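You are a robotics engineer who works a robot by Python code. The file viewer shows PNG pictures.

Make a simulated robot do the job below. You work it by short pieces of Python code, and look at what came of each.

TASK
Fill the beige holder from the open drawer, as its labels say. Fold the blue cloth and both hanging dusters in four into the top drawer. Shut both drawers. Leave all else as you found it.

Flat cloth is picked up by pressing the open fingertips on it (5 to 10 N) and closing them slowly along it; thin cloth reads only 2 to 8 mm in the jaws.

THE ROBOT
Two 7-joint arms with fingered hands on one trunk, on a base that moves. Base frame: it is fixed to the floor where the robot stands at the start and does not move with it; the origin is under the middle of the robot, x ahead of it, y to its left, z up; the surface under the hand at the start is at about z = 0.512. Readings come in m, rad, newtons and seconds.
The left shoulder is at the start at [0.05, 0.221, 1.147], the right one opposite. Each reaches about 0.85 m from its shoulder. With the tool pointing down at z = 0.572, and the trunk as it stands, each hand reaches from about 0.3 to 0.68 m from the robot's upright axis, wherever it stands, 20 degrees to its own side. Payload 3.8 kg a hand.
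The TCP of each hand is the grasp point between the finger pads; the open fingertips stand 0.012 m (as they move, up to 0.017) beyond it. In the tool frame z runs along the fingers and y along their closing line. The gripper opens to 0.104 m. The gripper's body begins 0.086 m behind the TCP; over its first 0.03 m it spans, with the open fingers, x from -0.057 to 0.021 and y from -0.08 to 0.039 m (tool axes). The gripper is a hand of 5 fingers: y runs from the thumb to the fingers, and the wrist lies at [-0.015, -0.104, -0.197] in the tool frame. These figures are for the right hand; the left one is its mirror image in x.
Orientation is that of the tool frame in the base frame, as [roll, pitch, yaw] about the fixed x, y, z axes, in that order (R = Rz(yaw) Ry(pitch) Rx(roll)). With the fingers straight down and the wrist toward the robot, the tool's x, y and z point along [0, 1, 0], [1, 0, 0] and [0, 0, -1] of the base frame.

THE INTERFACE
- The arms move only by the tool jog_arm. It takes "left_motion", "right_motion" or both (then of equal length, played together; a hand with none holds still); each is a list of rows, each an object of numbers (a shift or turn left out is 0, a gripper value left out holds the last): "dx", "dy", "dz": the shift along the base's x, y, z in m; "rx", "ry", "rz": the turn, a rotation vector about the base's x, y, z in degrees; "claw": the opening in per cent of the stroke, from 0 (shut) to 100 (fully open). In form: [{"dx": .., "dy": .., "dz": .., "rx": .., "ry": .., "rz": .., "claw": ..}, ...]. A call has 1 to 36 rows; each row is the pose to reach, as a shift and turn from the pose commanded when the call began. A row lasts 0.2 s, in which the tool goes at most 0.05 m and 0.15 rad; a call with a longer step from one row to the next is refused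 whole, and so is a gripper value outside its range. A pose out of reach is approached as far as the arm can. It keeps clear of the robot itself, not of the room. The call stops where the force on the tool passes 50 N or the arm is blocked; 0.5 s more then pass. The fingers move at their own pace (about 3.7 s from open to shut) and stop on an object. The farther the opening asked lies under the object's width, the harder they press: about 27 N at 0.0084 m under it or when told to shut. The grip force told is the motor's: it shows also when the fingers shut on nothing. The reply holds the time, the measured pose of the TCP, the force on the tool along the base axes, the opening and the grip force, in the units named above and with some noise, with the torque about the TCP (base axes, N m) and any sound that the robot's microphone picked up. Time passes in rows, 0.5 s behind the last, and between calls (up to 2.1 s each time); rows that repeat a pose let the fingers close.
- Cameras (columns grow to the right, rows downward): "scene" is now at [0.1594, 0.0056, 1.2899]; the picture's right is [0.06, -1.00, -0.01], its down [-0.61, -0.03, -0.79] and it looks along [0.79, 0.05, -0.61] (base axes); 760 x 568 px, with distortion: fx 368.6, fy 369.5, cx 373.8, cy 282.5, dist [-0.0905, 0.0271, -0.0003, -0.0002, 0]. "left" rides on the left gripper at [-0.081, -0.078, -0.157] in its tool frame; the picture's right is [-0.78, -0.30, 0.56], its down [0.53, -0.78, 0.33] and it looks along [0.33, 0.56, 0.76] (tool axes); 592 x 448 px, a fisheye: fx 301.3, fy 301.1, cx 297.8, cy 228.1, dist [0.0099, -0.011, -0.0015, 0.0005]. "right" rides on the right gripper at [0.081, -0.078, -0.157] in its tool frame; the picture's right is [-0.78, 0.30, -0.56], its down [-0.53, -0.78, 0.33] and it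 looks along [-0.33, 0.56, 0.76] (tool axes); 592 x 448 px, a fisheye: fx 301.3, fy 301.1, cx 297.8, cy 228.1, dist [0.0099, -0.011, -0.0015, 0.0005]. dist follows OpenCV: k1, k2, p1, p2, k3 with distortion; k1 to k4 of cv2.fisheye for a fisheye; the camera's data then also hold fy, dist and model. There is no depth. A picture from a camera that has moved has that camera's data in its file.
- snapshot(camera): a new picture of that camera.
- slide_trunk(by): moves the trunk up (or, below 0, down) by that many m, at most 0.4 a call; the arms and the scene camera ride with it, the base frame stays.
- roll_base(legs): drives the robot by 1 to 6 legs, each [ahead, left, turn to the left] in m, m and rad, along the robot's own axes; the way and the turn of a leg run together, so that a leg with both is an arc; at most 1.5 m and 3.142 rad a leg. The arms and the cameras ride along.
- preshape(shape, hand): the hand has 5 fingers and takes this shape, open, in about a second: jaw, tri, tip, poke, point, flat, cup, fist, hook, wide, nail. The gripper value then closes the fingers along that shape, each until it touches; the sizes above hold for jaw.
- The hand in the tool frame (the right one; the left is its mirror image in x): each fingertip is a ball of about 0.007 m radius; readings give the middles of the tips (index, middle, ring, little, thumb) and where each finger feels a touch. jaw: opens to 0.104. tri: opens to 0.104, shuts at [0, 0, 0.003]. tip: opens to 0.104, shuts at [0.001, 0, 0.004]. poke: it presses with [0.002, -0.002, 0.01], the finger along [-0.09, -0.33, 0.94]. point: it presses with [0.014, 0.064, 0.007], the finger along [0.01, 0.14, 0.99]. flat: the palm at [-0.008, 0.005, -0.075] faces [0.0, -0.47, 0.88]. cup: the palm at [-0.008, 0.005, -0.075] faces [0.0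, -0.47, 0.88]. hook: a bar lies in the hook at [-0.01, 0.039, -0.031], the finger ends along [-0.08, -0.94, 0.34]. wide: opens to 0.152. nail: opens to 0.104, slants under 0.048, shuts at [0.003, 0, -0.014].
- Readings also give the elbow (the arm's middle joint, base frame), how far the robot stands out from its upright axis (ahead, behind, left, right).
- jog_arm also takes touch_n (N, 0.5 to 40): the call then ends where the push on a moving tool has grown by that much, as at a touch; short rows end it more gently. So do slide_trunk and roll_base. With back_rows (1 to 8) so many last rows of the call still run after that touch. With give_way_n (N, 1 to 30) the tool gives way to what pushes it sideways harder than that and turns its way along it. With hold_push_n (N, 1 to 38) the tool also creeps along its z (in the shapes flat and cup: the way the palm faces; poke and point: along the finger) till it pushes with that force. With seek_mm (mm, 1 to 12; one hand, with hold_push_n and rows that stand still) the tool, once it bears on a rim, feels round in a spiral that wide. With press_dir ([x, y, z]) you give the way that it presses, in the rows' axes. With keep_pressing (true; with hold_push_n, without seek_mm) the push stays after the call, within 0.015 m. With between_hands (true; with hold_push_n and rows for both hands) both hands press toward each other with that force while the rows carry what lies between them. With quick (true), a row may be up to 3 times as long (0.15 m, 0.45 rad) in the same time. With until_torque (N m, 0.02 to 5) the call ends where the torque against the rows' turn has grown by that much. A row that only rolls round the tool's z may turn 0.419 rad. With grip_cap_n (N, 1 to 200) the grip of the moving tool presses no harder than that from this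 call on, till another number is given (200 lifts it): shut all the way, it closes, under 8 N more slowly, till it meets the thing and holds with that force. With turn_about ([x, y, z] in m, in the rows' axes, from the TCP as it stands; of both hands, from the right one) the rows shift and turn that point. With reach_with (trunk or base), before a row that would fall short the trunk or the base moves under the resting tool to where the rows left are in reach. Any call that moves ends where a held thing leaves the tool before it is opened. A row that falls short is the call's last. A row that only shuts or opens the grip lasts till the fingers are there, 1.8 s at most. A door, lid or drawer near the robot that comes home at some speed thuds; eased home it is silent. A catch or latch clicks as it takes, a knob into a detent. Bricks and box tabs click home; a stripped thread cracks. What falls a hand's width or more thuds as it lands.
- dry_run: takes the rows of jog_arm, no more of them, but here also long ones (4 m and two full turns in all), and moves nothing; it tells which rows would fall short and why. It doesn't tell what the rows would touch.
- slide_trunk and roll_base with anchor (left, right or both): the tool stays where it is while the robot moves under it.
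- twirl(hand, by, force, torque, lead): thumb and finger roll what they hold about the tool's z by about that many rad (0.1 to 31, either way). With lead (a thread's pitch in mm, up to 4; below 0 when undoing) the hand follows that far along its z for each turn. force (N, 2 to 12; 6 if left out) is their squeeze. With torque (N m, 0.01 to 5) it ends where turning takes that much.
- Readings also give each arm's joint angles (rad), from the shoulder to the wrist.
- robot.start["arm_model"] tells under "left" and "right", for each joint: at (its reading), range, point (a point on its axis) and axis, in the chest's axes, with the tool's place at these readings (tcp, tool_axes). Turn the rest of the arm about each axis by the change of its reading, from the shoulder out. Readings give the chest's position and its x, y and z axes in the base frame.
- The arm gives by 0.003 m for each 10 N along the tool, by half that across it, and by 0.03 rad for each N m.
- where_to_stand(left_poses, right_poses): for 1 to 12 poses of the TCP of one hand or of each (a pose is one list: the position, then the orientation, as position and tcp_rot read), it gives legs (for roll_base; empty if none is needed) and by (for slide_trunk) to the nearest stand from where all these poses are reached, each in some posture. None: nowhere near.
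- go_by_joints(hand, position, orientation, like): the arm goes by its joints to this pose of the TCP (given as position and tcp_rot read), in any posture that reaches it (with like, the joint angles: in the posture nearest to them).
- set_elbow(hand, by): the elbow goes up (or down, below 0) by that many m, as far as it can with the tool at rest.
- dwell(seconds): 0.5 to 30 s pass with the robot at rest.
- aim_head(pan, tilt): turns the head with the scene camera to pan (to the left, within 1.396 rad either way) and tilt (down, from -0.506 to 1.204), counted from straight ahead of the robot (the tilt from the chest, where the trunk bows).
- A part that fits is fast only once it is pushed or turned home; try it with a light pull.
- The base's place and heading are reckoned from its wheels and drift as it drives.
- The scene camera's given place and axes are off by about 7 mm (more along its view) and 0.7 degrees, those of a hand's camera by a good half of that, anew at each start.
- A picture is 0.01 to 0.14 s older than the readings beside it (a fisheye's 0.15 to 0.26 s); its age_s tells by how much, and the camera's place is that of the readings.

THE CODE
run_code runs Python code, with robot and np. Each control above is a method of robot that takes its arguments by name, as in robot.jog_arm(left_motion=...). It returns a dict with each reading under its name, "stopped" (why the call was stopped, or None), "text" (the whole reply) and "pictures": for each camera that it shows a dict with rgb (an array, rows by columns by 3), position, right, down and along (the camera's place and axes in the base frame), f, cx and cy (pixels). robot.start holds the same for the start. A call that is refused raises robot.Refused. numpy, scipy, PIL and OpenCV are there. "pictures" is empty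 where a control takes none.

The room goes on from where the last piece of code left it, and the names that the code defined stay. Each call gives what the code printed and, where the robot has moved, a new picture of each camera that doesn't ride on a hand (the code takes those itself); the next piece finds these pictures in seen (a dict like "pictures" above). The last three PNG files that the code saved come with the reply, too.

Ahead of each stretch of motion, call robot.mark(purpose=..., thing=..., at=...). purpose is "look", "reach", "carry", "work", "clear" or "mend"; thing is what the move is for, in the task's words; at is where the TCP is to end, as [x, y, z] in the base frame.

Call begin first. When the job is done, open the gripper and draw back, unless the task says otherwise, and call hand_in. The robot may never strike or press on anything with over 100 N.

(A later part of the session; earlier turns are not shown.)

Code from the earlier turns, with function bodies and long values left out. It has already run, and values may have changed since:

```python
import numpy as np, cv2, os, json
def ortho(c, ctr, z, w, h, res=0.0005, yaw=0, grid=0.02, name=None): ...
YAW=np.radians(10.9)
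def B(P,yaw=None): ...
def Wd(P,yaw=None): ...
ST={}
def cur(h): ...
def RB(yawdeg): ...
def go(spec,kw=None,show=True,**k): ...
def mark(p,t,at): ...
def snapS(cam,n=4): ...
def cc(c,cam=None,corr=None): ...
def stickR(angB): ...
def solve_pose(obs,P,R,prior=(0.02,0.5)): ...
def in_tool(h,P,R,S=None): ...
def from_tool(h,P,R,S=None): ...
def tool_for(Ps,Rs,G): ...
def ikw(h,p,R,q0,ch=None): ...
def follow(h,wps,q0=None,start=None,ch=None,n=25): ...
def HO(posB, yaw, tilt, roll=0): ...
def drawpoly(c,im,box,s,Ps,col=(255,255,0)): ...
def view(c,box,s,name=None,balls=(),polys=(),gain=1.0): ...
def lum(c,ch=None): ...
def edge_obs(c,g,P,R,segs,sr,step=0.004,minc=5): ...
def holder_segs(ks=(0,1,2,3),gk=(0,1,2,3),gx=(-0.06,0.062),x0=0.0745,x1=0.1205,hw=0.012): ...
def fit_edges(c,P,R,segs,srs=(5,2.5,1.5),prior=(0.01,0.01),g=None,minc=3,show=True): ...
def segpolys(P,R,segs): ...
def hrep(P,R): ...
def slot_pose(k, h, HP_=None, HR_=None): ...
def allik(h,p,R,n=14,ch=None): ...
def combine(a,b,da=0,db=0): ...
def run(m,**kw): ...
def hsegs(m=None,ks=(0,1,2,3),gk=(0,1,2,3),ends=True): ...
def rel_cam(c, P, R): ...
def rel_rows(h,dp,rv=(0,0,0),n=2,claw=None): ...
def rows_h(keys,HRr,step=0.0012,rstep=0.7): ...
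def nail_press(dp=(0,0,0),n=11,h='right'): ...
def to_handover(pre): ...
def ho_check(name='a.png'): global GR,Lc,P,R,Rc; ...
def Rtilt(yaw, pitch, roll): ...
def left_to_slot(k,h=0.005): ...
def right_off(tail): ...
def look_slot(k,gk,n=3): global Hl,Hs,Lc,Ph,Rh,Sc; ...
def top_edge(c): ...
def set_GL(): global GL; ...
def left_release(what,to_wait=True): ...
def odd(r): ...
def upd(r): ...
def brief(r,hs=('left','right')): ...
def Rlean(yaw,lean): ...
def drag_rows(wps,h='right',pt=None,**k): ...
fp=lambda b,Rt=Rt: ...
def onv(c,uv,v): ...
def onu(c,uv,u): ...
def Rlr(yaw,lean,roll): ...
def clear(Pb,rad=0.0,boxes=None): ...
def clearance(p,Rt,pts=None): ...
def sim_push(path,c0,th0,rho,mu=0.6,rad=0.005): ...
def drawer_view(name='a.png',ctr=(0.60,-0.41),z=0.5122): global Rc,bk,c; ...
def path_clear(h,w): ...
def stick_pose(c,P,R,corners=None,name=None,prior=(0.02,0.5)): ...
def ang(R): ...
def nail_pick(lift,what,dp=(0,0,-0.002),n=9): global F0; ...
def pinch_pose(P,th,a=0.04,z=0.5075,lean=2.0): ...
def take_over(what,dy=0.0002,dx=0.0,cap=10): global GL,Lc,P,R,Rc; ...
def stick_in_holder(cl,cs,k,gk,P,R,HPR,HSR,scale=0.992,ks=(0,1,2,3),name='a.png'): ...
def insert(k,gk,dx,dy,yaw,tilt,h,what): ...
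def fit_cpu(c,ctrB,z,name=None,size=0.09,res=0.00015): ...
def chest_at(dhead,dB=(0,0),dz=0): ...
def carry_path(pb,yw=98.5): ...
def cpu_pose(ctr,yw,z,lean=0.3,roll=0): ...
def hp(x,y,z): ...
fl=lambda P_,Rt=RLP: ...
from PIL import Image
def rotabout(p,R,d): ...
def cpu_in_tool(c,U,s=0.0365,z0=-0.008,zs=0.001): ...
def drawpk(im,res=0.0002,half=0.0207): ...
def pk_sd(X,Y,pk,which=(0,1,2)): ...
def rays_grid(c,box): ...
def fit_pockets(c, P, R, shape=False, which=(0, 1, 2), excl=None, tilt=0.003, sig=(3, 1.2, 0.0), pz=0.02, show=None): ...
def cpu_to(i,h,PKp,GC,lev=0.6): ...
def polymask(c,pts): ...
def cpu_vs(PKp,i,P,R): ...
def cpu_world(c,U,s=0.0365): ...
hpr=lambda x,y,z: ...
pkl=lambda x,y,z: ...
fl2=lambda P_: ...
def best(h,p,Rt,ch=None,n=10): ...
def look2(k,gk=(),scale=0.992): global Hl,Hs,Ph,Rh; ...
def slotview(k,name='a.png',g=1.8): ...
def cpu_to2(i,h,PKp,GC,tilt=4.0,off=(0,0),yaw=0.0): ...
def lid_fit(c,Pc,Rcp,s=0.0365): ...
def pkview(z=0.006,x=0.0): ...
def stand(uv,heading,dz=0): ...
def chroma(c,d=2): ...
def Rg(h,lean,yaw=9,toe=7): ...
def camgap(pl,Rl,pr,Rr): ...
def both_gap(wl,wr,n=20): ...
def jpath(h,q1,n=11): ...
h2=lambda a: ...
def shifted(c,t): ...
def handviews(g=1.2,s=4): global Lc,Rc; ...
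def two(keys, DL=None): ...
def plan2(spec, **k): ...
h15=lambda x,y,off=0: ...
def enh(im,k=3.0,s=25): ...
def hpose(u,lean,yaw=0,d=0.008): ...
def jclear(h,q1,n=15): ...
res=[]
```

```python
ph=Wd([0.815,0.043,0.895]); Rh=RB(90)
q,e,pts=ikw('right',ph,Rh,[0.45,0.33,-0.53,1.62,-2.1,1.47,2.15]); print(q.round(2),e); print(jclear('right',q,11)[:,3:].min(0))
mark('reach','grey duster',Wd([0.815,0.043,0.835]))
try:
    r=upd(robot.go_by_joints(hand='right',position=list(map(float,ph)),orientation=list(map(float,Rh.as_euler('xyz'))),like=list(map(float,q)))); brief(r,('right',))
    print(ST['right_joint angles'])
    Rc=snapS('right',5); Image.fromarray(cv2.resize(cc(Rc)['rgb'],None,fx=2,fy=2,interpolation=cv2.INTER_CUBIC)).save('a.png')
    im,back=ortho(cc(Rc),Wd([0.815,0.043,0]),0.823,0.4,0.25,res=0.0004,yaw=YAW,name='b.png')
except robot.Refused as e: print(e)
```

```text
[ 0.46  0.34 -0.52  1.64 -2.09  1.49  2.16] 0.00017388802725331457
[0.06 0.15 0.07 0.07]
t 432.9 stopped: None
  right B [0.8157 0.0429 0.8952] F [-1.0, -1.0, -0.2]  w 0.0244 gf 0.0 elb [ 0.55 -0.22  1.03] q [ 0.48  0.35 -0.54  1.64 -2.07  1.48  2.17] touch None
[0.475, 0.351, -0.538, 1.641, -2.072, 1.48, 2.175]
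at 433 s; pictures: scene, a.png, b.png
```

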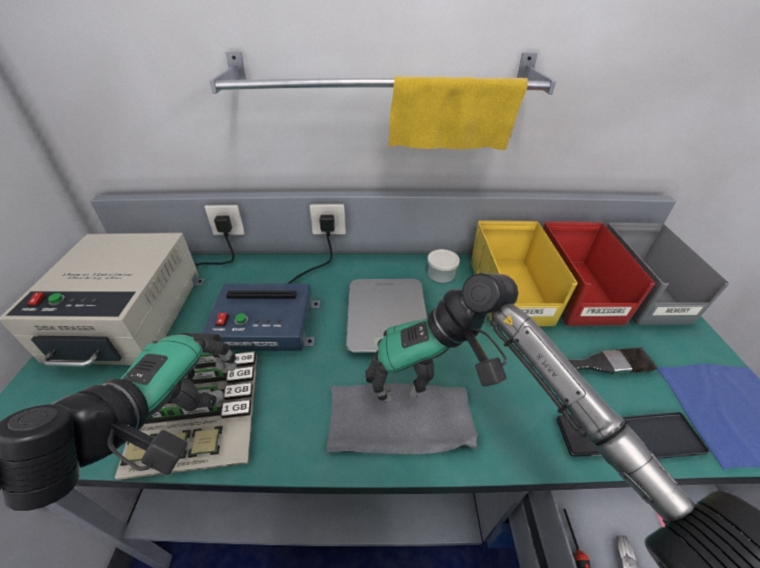

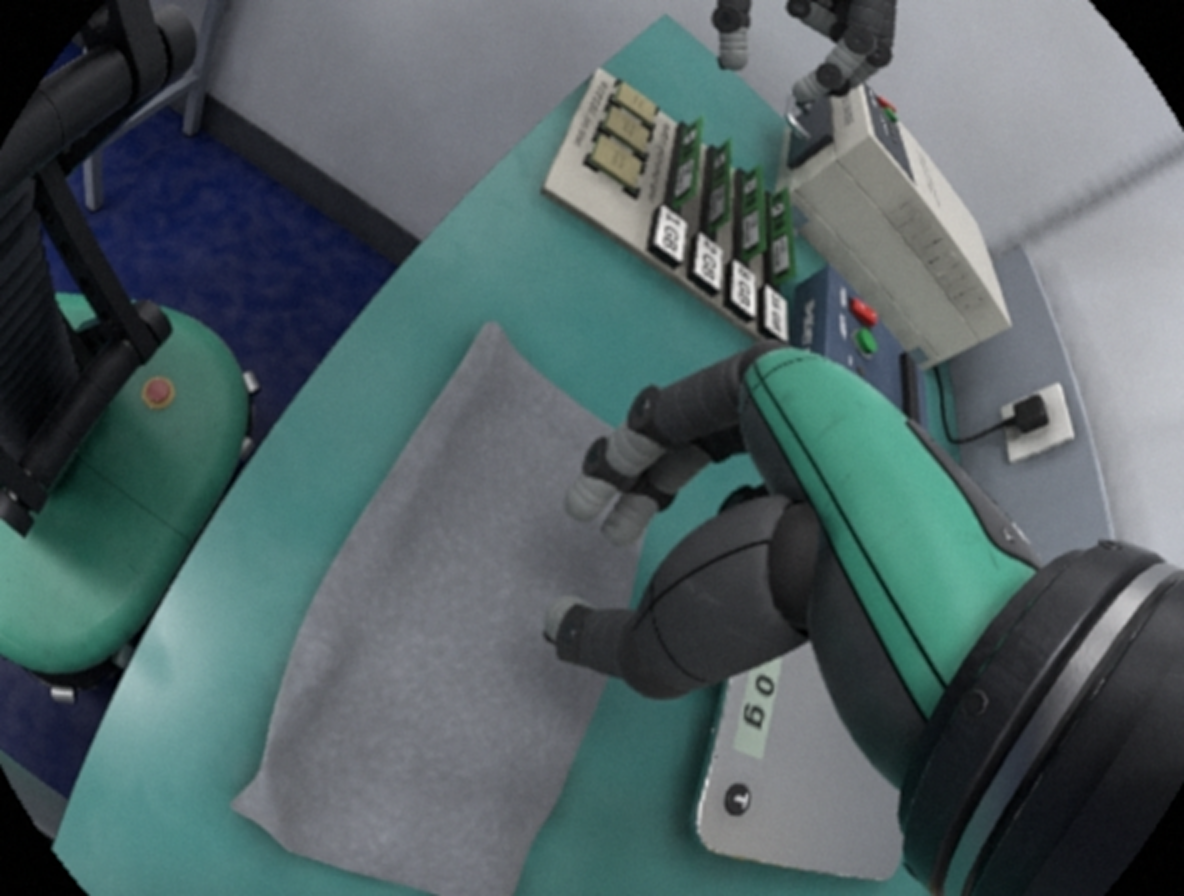

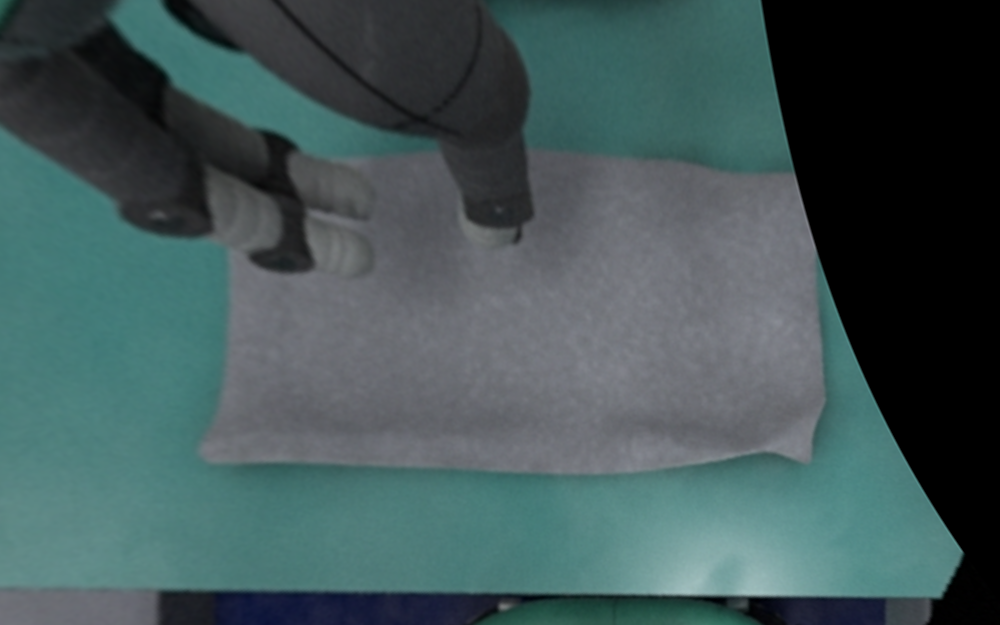

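```python
go({'right':[(Wd([0.815,0.0355,0.848]),RB(90))]},claw={'right':44},vp=0.02)
r=go({'right':[(Wd([0.815,0.0355,0.818]),RB(90))]},vp=0.003,ease=False,kw=dict(touch_n=4))
print(r['text'])
```

```text
t 433.8 stopped: None
  right B [0.8136 0.0358 0.8472] F [-0.4, -1.1, -0.3]  w 0.0434 gf 0.1 elb [ 0.54 -0.22  1.02] q [ 0.42  0.36 -0.55  1.56 -2.09  1.38  2.08] touch None
  !! stopped in row 9 (right hand): the force on the tool changed by as much as was asked; the commanded pose now lies on the row's line, as far along as the tool got
t 436.1 stopped: stopped in row 9 (right hand): the force on the tool changed by as much as was asked; the 
  right B [0.8158 0.0358 0.8289] F [-0.6, -0.1, 1.0]  w 0.0456 gf 0.1 elb [ 0.54 -0.22  1.02] q [ 0.42  0.34 -0.57  1.5  -2.09  1.35  2.04] touch None
time: 436.1
left_position: [0.719, 0.4435, 0.98]
left_tcp_rot: [2.7, 0.118, 1.552]
left_wrist_force: [0.0, 0.4, 0.1]
left_torque: [-0.04, 0.0, -0.05]
left_grip_width: 0.0259
left_grip_force: 0.0
left_shape: tri
left_fingertips: [[-0.0077, 0.0209, 0.0042], [0.0075, 0.0206, 0.0043], [0.0252, -0.0068, -0.0556], [0.0356, -0.008, -0.0619], [0.0002, -0.0219, 0.0029]]
left_joint angles: [0.428, 1.538, -1.026, 2.421, -0.218, -0.642, 1.7]
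left_elbow: [0.3101, 0.6709, 1.2451]
right_position: [0.7943, 0.1894, 0.8289]
right_tcp_rot: [3.142, 0.003, -2.948]
right_wrist_force: [-0.6, -0.1, 1.0]
right_torque: [-0.03, -0.06, -0.03]
right_grip_width: 0.0456
right_grip_force: 0.1
right_shape: tri
right_fingertips: [[0.0096, 0.0302, 0.0042], [-0.0078, 0.0302, 0.0039], [-0.025, -0.0067, -0.0555], [-0.0357, -0.0077, -0.0622], [0.0001, -0.031, 0.0026]]
right_joint angles: [0.422, 0.344, -0.567, 1.503, -2.086, 1.349, 2.037]
right_elbow: [0.567, -0.1109, 1.0218]
right joints allow a turn about the tool's z of: [0.873, -5.934]
trunk travel left (down, up): [-0.344, 0.112]
robot x, y, heading: [0.3598, 0.1601, 0.195]
stands out: [0.5, 0.39, 0.58, 0.38]
chest position: [0.3427, 0.1551, 1.2733]
chest axes: [[0.9806, 0.1929, -0.035], [-0.193, 0.9812, 0.0], [0.0343, 0.0068, 0.9994]]
head pan, tilt: [0.0, 0.679]
stopped in row 9 (right hand): the force on the tool changed by as much as was asked; the commanded pose now lies on the row's line, as far along as the tool got
at 436 s; pictures: scene
```

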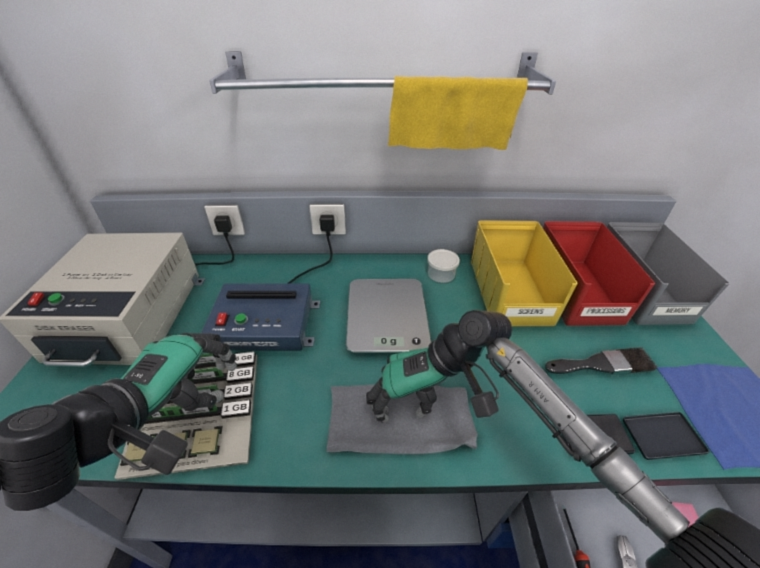

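```python
mark('work','grey duster',cur('right')[0])
p,R=cur('right'); rv=np.degrees((Rlean(90,1.0)*RB(90).inv()).as_rotvec())
base=dict(rx=float(rv[0]),ry=float(rv[1]),rz=float(rv[2]))
rows=[dict(base) for _ in range(4)]+[dict(base,claw=float(c)) for c in [40,36,32,28,24,20,16,12,8,4,0,0,0]]
r=upd(robot.jog_arm(right_motion=rows,hold_push_n=8,grip_cap_n=20)); brief(r,('right',))
print(ST['right_fingertips'],r.get('right_touch'),r.get('right_mean force'))
Rc=snapS('right',5); Image.fromarray(cv2.resize(cc(Rc)['rgb'],None,fx=2,fy=2,interpolation=cv2.INTER_CUBIC)).save('a.png')
S=snapS('scene',5); view(cc(S),(300,330,520,490),5,'b.png',gain=1.1)
```

```text
t 442.0 stopped: None
  right B [0.816  0.0369 0.8273] F [2.1, 1.9, 8.2] [-0.19, 1.45, 7.71] w 0.0071 gf 20.3 elb [ 0.53 -0.22  1.02] q [ 0.42  0.34 -0.56  1.49 -2.06  1.34  2.01] touch None
[[0.0082, 0.0127, 0.0032], [-0.0093, 0.0062, 0.0017], [-0.025, -0.0048, -0.0651], [-0.0365, -0.0063, -0.0704], [0.0032, 0.0002, 0.0]] None [-0.19, 1.45, 7.71]
at 442 s; pictures: scene, a.png, b.png
```

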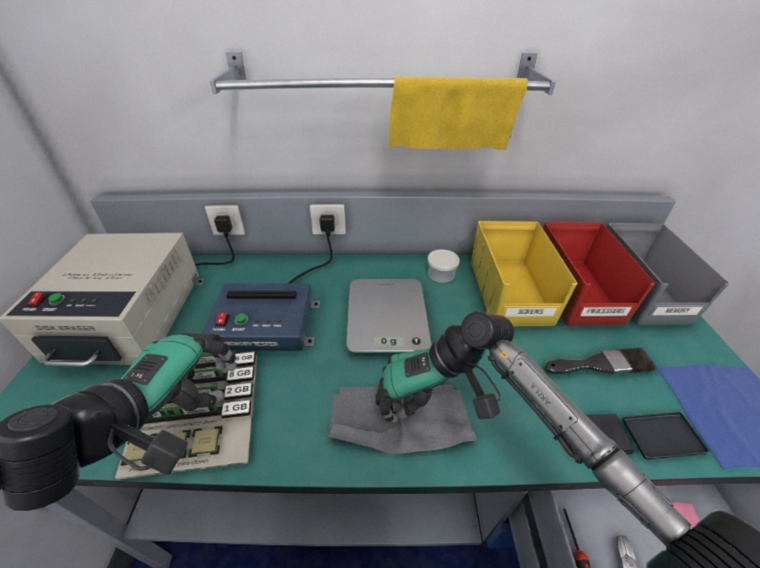

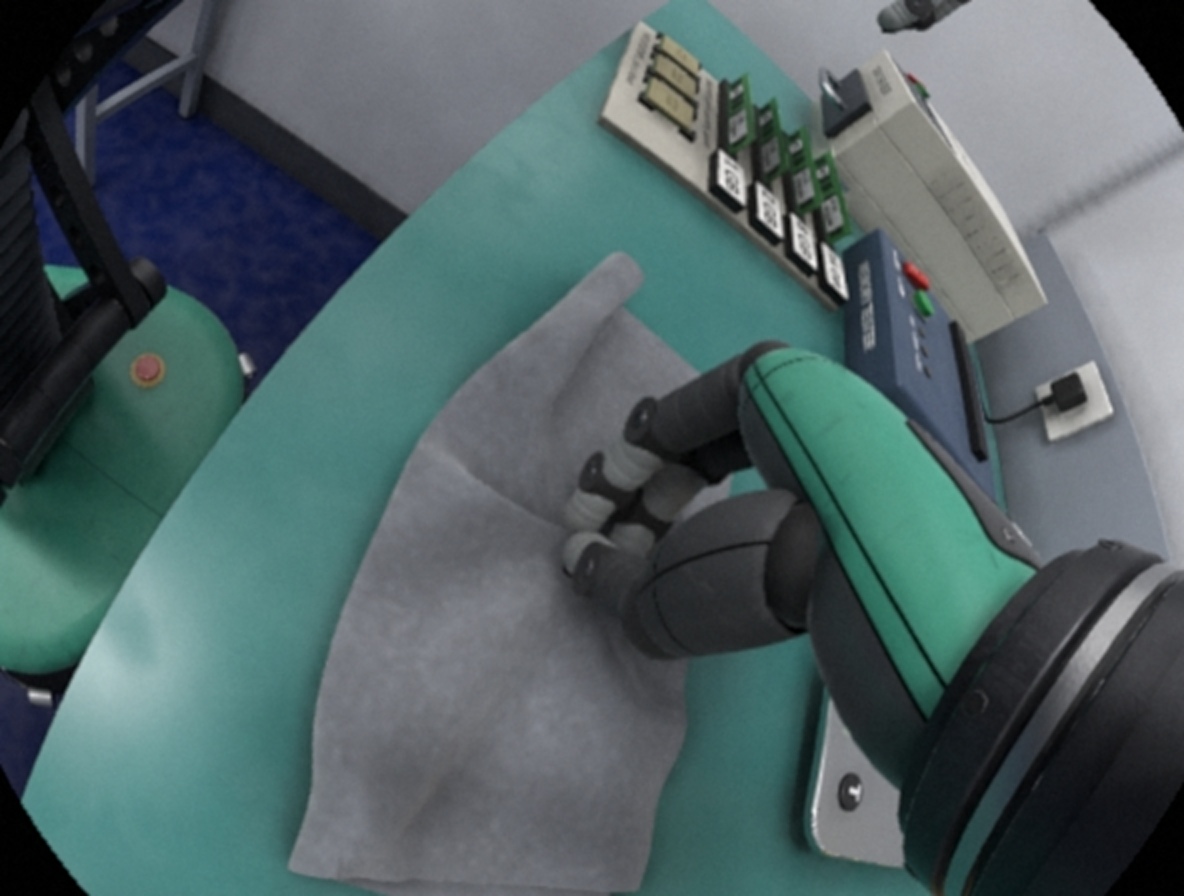

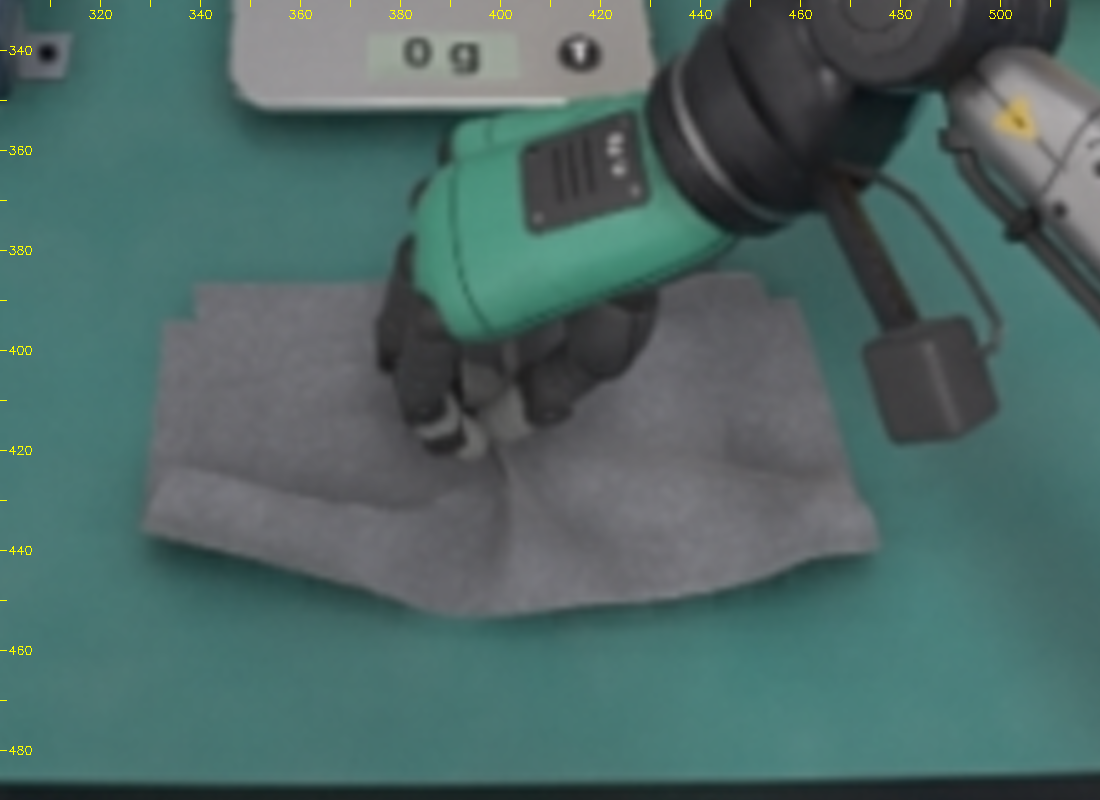

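```python
mark('carry','grey duster',Wd([0.555,-0.52,0.68]))
go({'right':[(Wd([0.815,0.0365,0.875]),RB(90))]},vp=0.012)
print(ST['right_fingertips'])
Rc=snapS('right',5); Image.fromarray(cv2.resize(cc(Rc)['rgb'],None,fx=2,fy=2,interpolation=cv2.INTER_CUBIC)).save('a.png')
S=snapS('scene',5); view(cc(S),(300,330,520,490),5,'b.png',gain=1.1)
Lc=snapS('left',5); view(cc(Lc),(380,120,592,340),5,'c.png',gain=1.1)
```

```text
t 443.9 stopped: None
  right B [0.8144 0.035  0.8708] F [-0.4, 0.2, -0.1]  w 0.0049 gf 20.0 elb [ 0.54 -0.22  1.03] q [ 0.46  0.37 -0.56  1.6  -2.07  1.44  2.13] touch None
[[0.0107, 0.0121, 0.0032], [-0.0092, 0.0035, 0.0018], [-0.025, -0.0048, -0.0651], [-0.0365, -0.0063, -0.0704], [0.0035, 0.0008, 0.0003]]
at 444 s; pictures: scene, a.png, b.png, c.png
```

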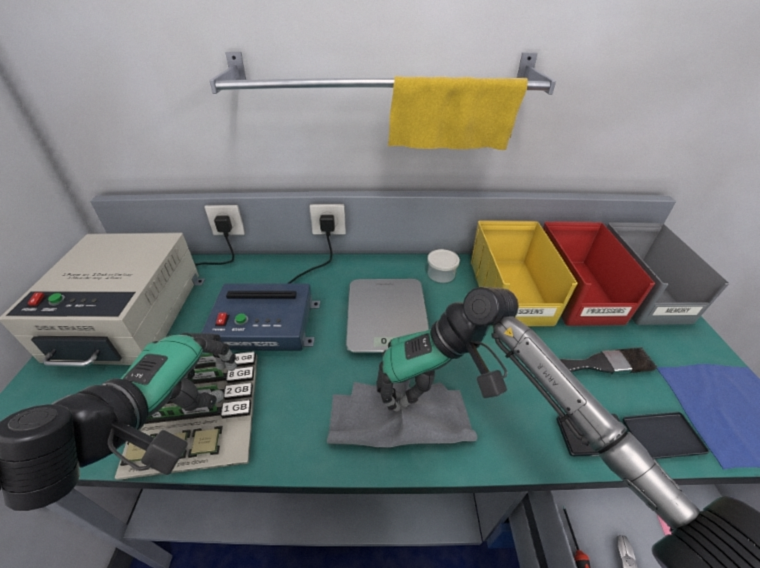

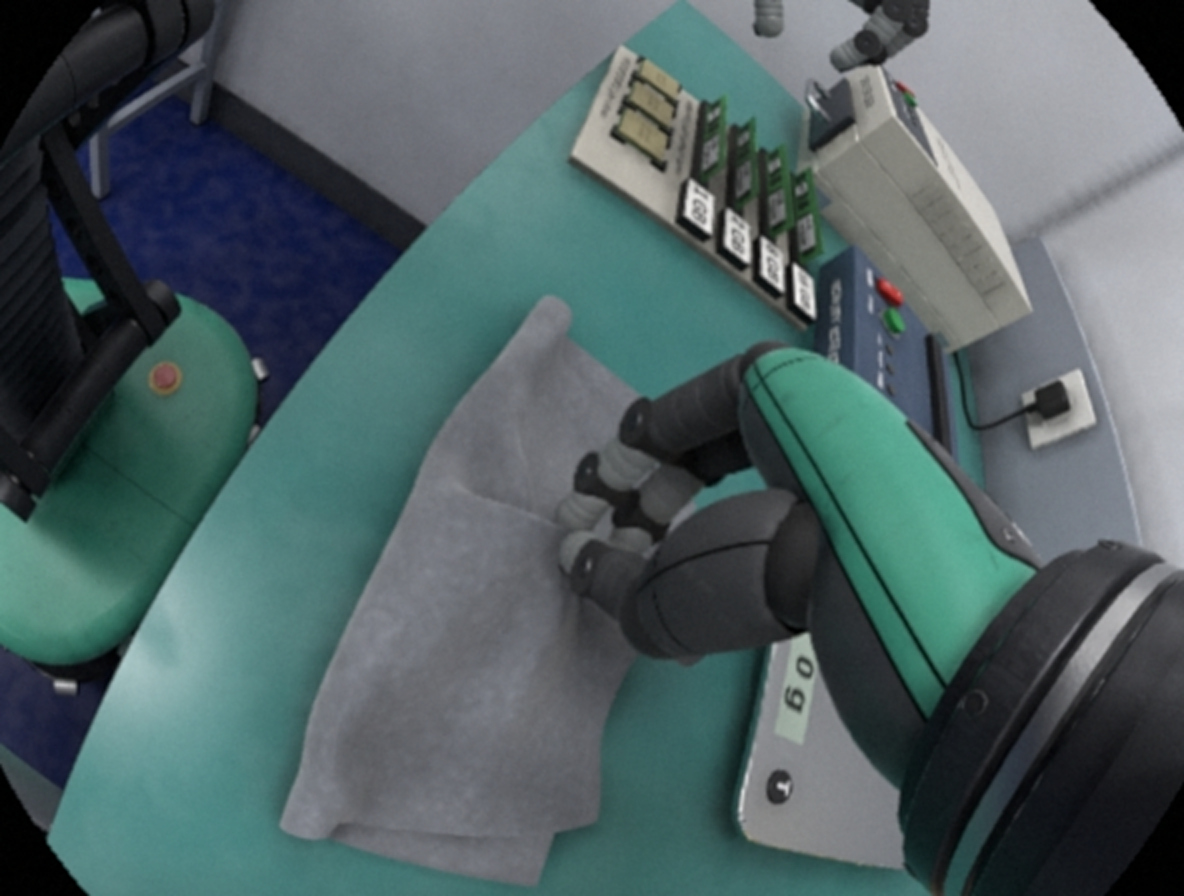

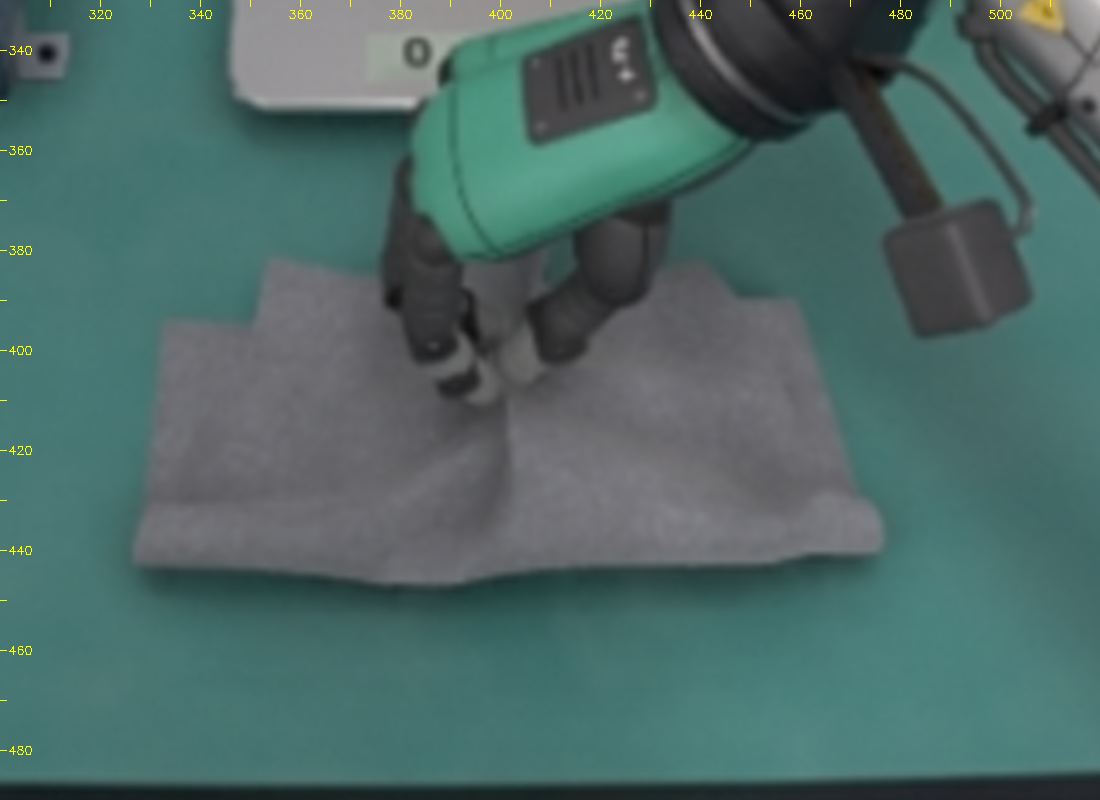

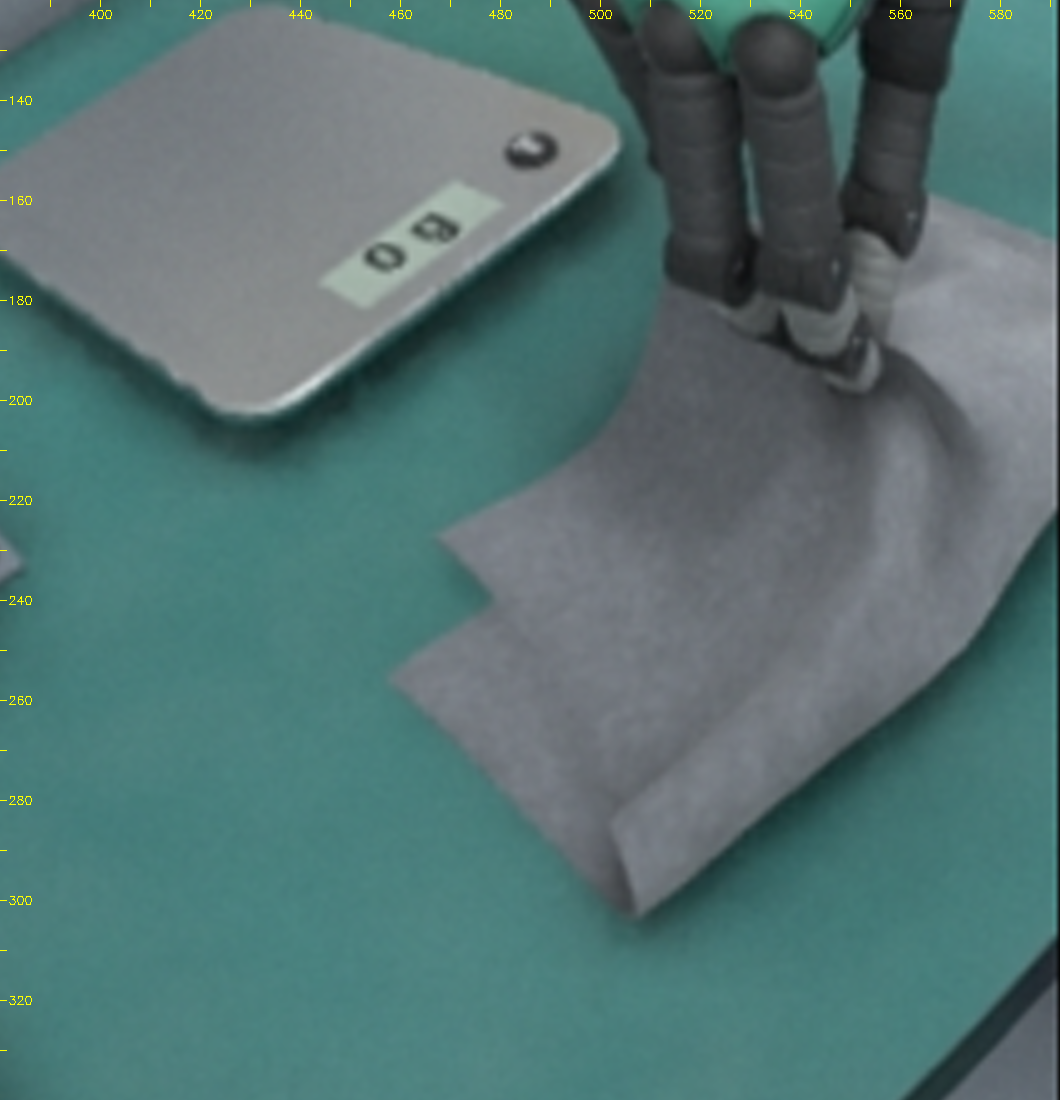

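```python
mark('mend','grey duster',Wd([0.806,0.031,0.83]))
p0=B(cur('right')[0]); print(p0)
go({'right':[(Wd([0.808,0.032,0.85]),Rlean(90,1)),(Wd([0.806,0.031,0.8295]),Rlean(90,1))]},vp=0.012)
rows=[dict(claw=float(c)) for c in [0,8,16,24,32,40,46,46]]
r=upd(robot.jog_arm(right_motion=rows,hold_push_n=3)); brief(r,('right',))
go({'right':[(Wd([0.807,0.034,0.85]),RB(90)),(Wd([0.812,0.10,0.875]),RB(90))]},vp=0.03)
Rc=snapS('right',5); Image.fromarray(cv2.resize(cc(Rc)['rgb'],None,fx=2,fy=2,interpolation=cv2.INTER_CUBIC)).save('a.png')
S=snapS('scene',5); view(cc(S),(300,330,520,490),5,'b.png',gain=1.1)
Lc=snapS('left',5); view(cc(Lc),(380,120,592,340),5,'c.png',gain=1.1)
```

```text
[0.8144 0.035  0.8708]
t 445.5 stopped: None
  right B [0.8054 0.0311 0.8313] F [-1.2, -0.2, 5.4]  w 0.0049 gf 20.3 elb [ 0.53 -0.23  1.02] q [ 0.39  0.38 -0.56  1.55 -2.06  1.34  2.04] touch None
t 448.7 stopped: None
  right B [0.8058 0.0311 0.8291] F [-0.2, -1.2, 4.2] [-0.44, 0.3, 2.71] w 0.0497 gf 9.7 elb [ 0.53 -0.23  1.02] q [ 0.39  0.38 -0.56  1.55 -2.06  1.34  2.04] touch None
  !! stopped in row 3 (right hand): the held thing left the tool; the commanded pose is now the measured one
t 449.7 stopped: stopped in row 3 (right hand): the held thing left the tool; the commanded pose is now the
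  right B [0.8093 0.0567 0.8565] F [-0.6, 0.1, -0.2]  w 0.0462 gf 0.0 elb [ 0.54 -0.22  1.02] q [ 0.44  0.34 -0.6   1.59 -2.1   1.38  2.14] touch None
at 450 s; pictures: scene, a.png, b.png, c.png
```

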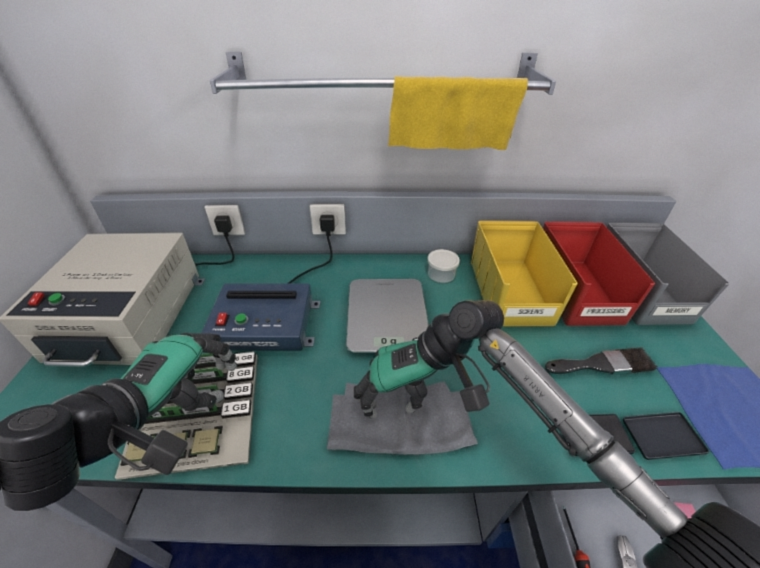

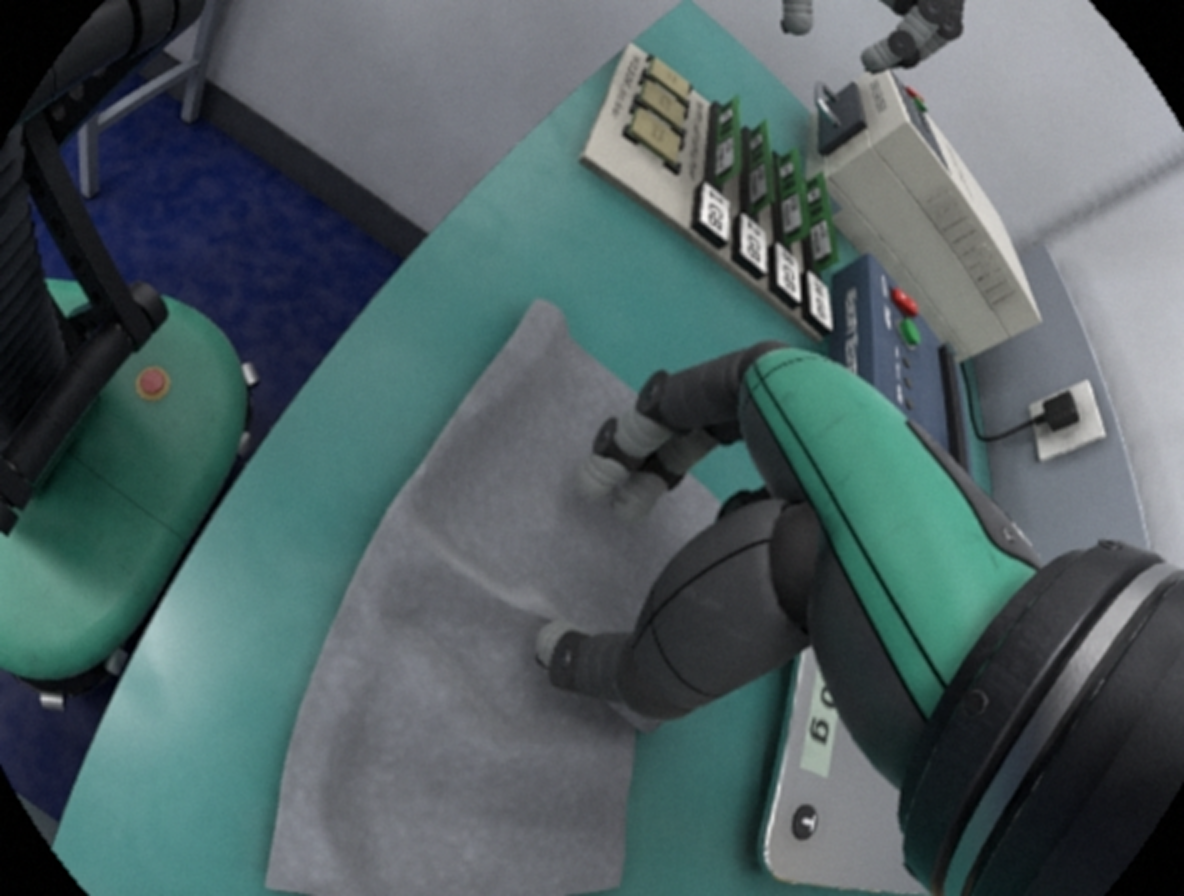

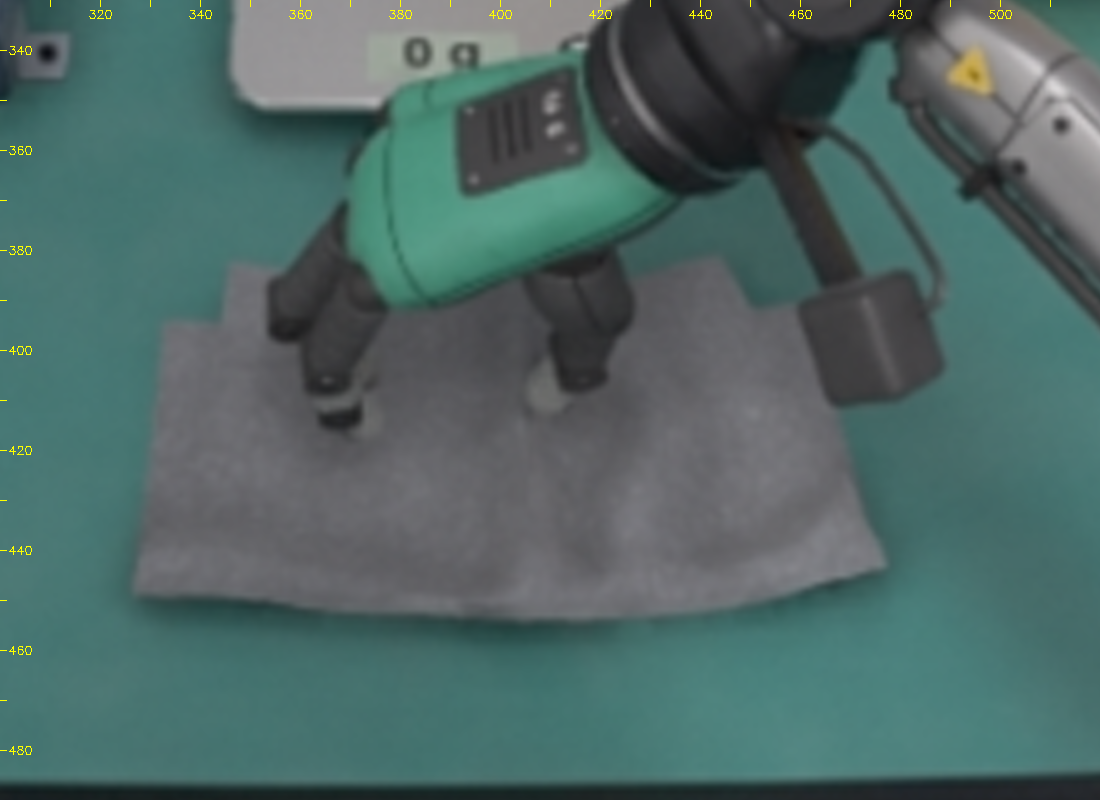

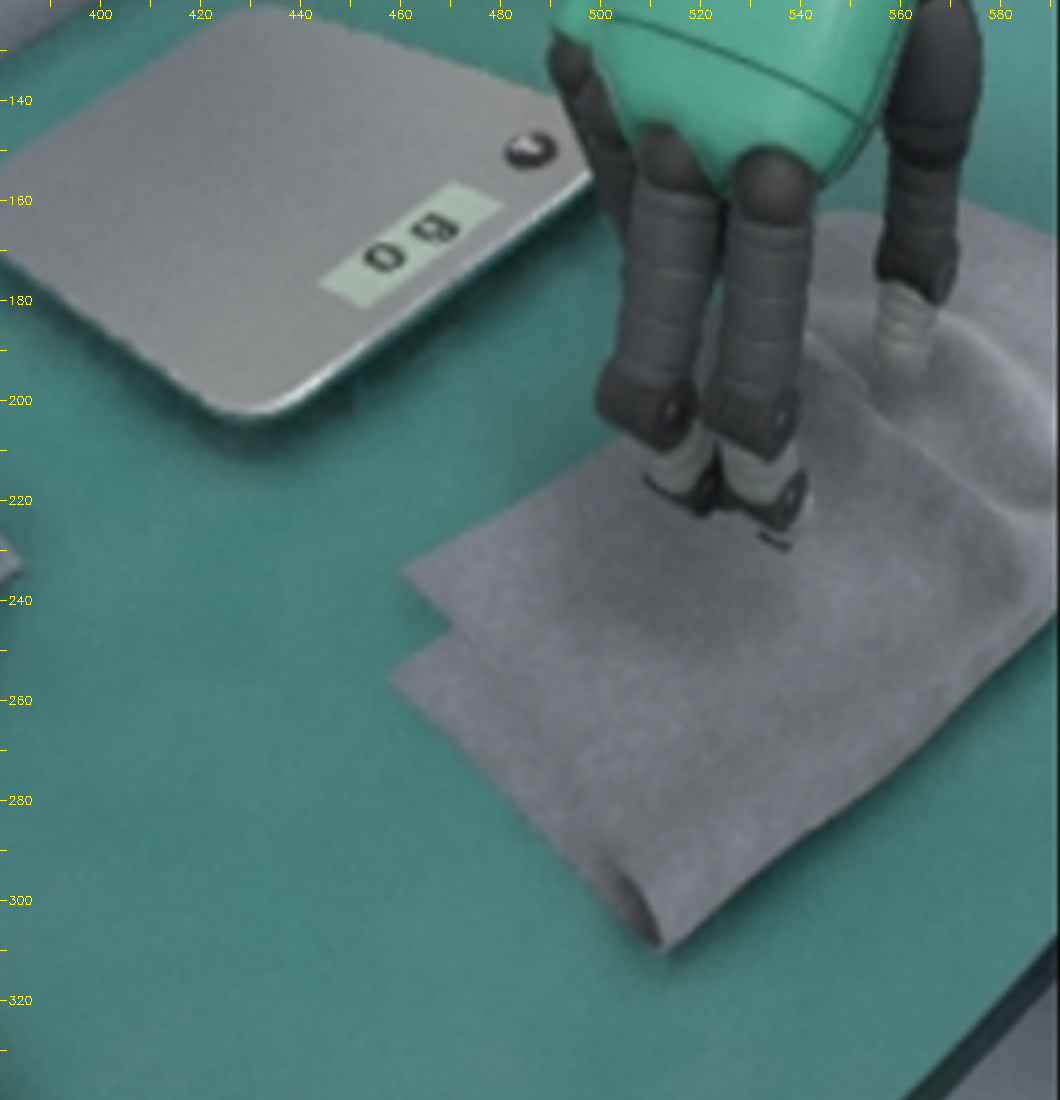

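```python
mark('reach','grey duster',Wd([0.815,0.128,0.829]))
go({'right':[(Wd([0.811,0.09,0.872]),RB(90)),(Wd([0.815,0.126,0.865]),RB(90))]},vp=0.03,claw={'right':40})
Rc=snapS('right',5); Image.fromarray(cv2.resize(cc(Rc)['rgb'],None,fx=2,fy=2,interpolation=cv2.INTER_CUBIC)).save('a.png')
im,back=ortho(cc(Rc),Wd([0.815,0.13,0]),0.817,0.24,0.2,res=0.00025,yaw=YAW); Image.fromarray(enh(im)).save('b.png')
Lc=snapS('left',5); im,back=ortho(cc(Lc),Wd([0.815,0.13,0]),0.826,0.24,0.2,res=0.00025,yaw=YAW); Image.fromarray(enh(im)).save('c.png')
```

```text
t 450.8 stopped: None
  right B [0.8146 0.1264 0.865 ] F [-0.3, 0.1, 0.2]  w 0.04 gf 0.0 elb [ 0.57 -0.17  1.03] q [ 0.54  0.21 -0.71  1.49 -2.17  1.34  2.24] touch None
at 451 s; pictures: scene, a.png, b.png, c.png
```

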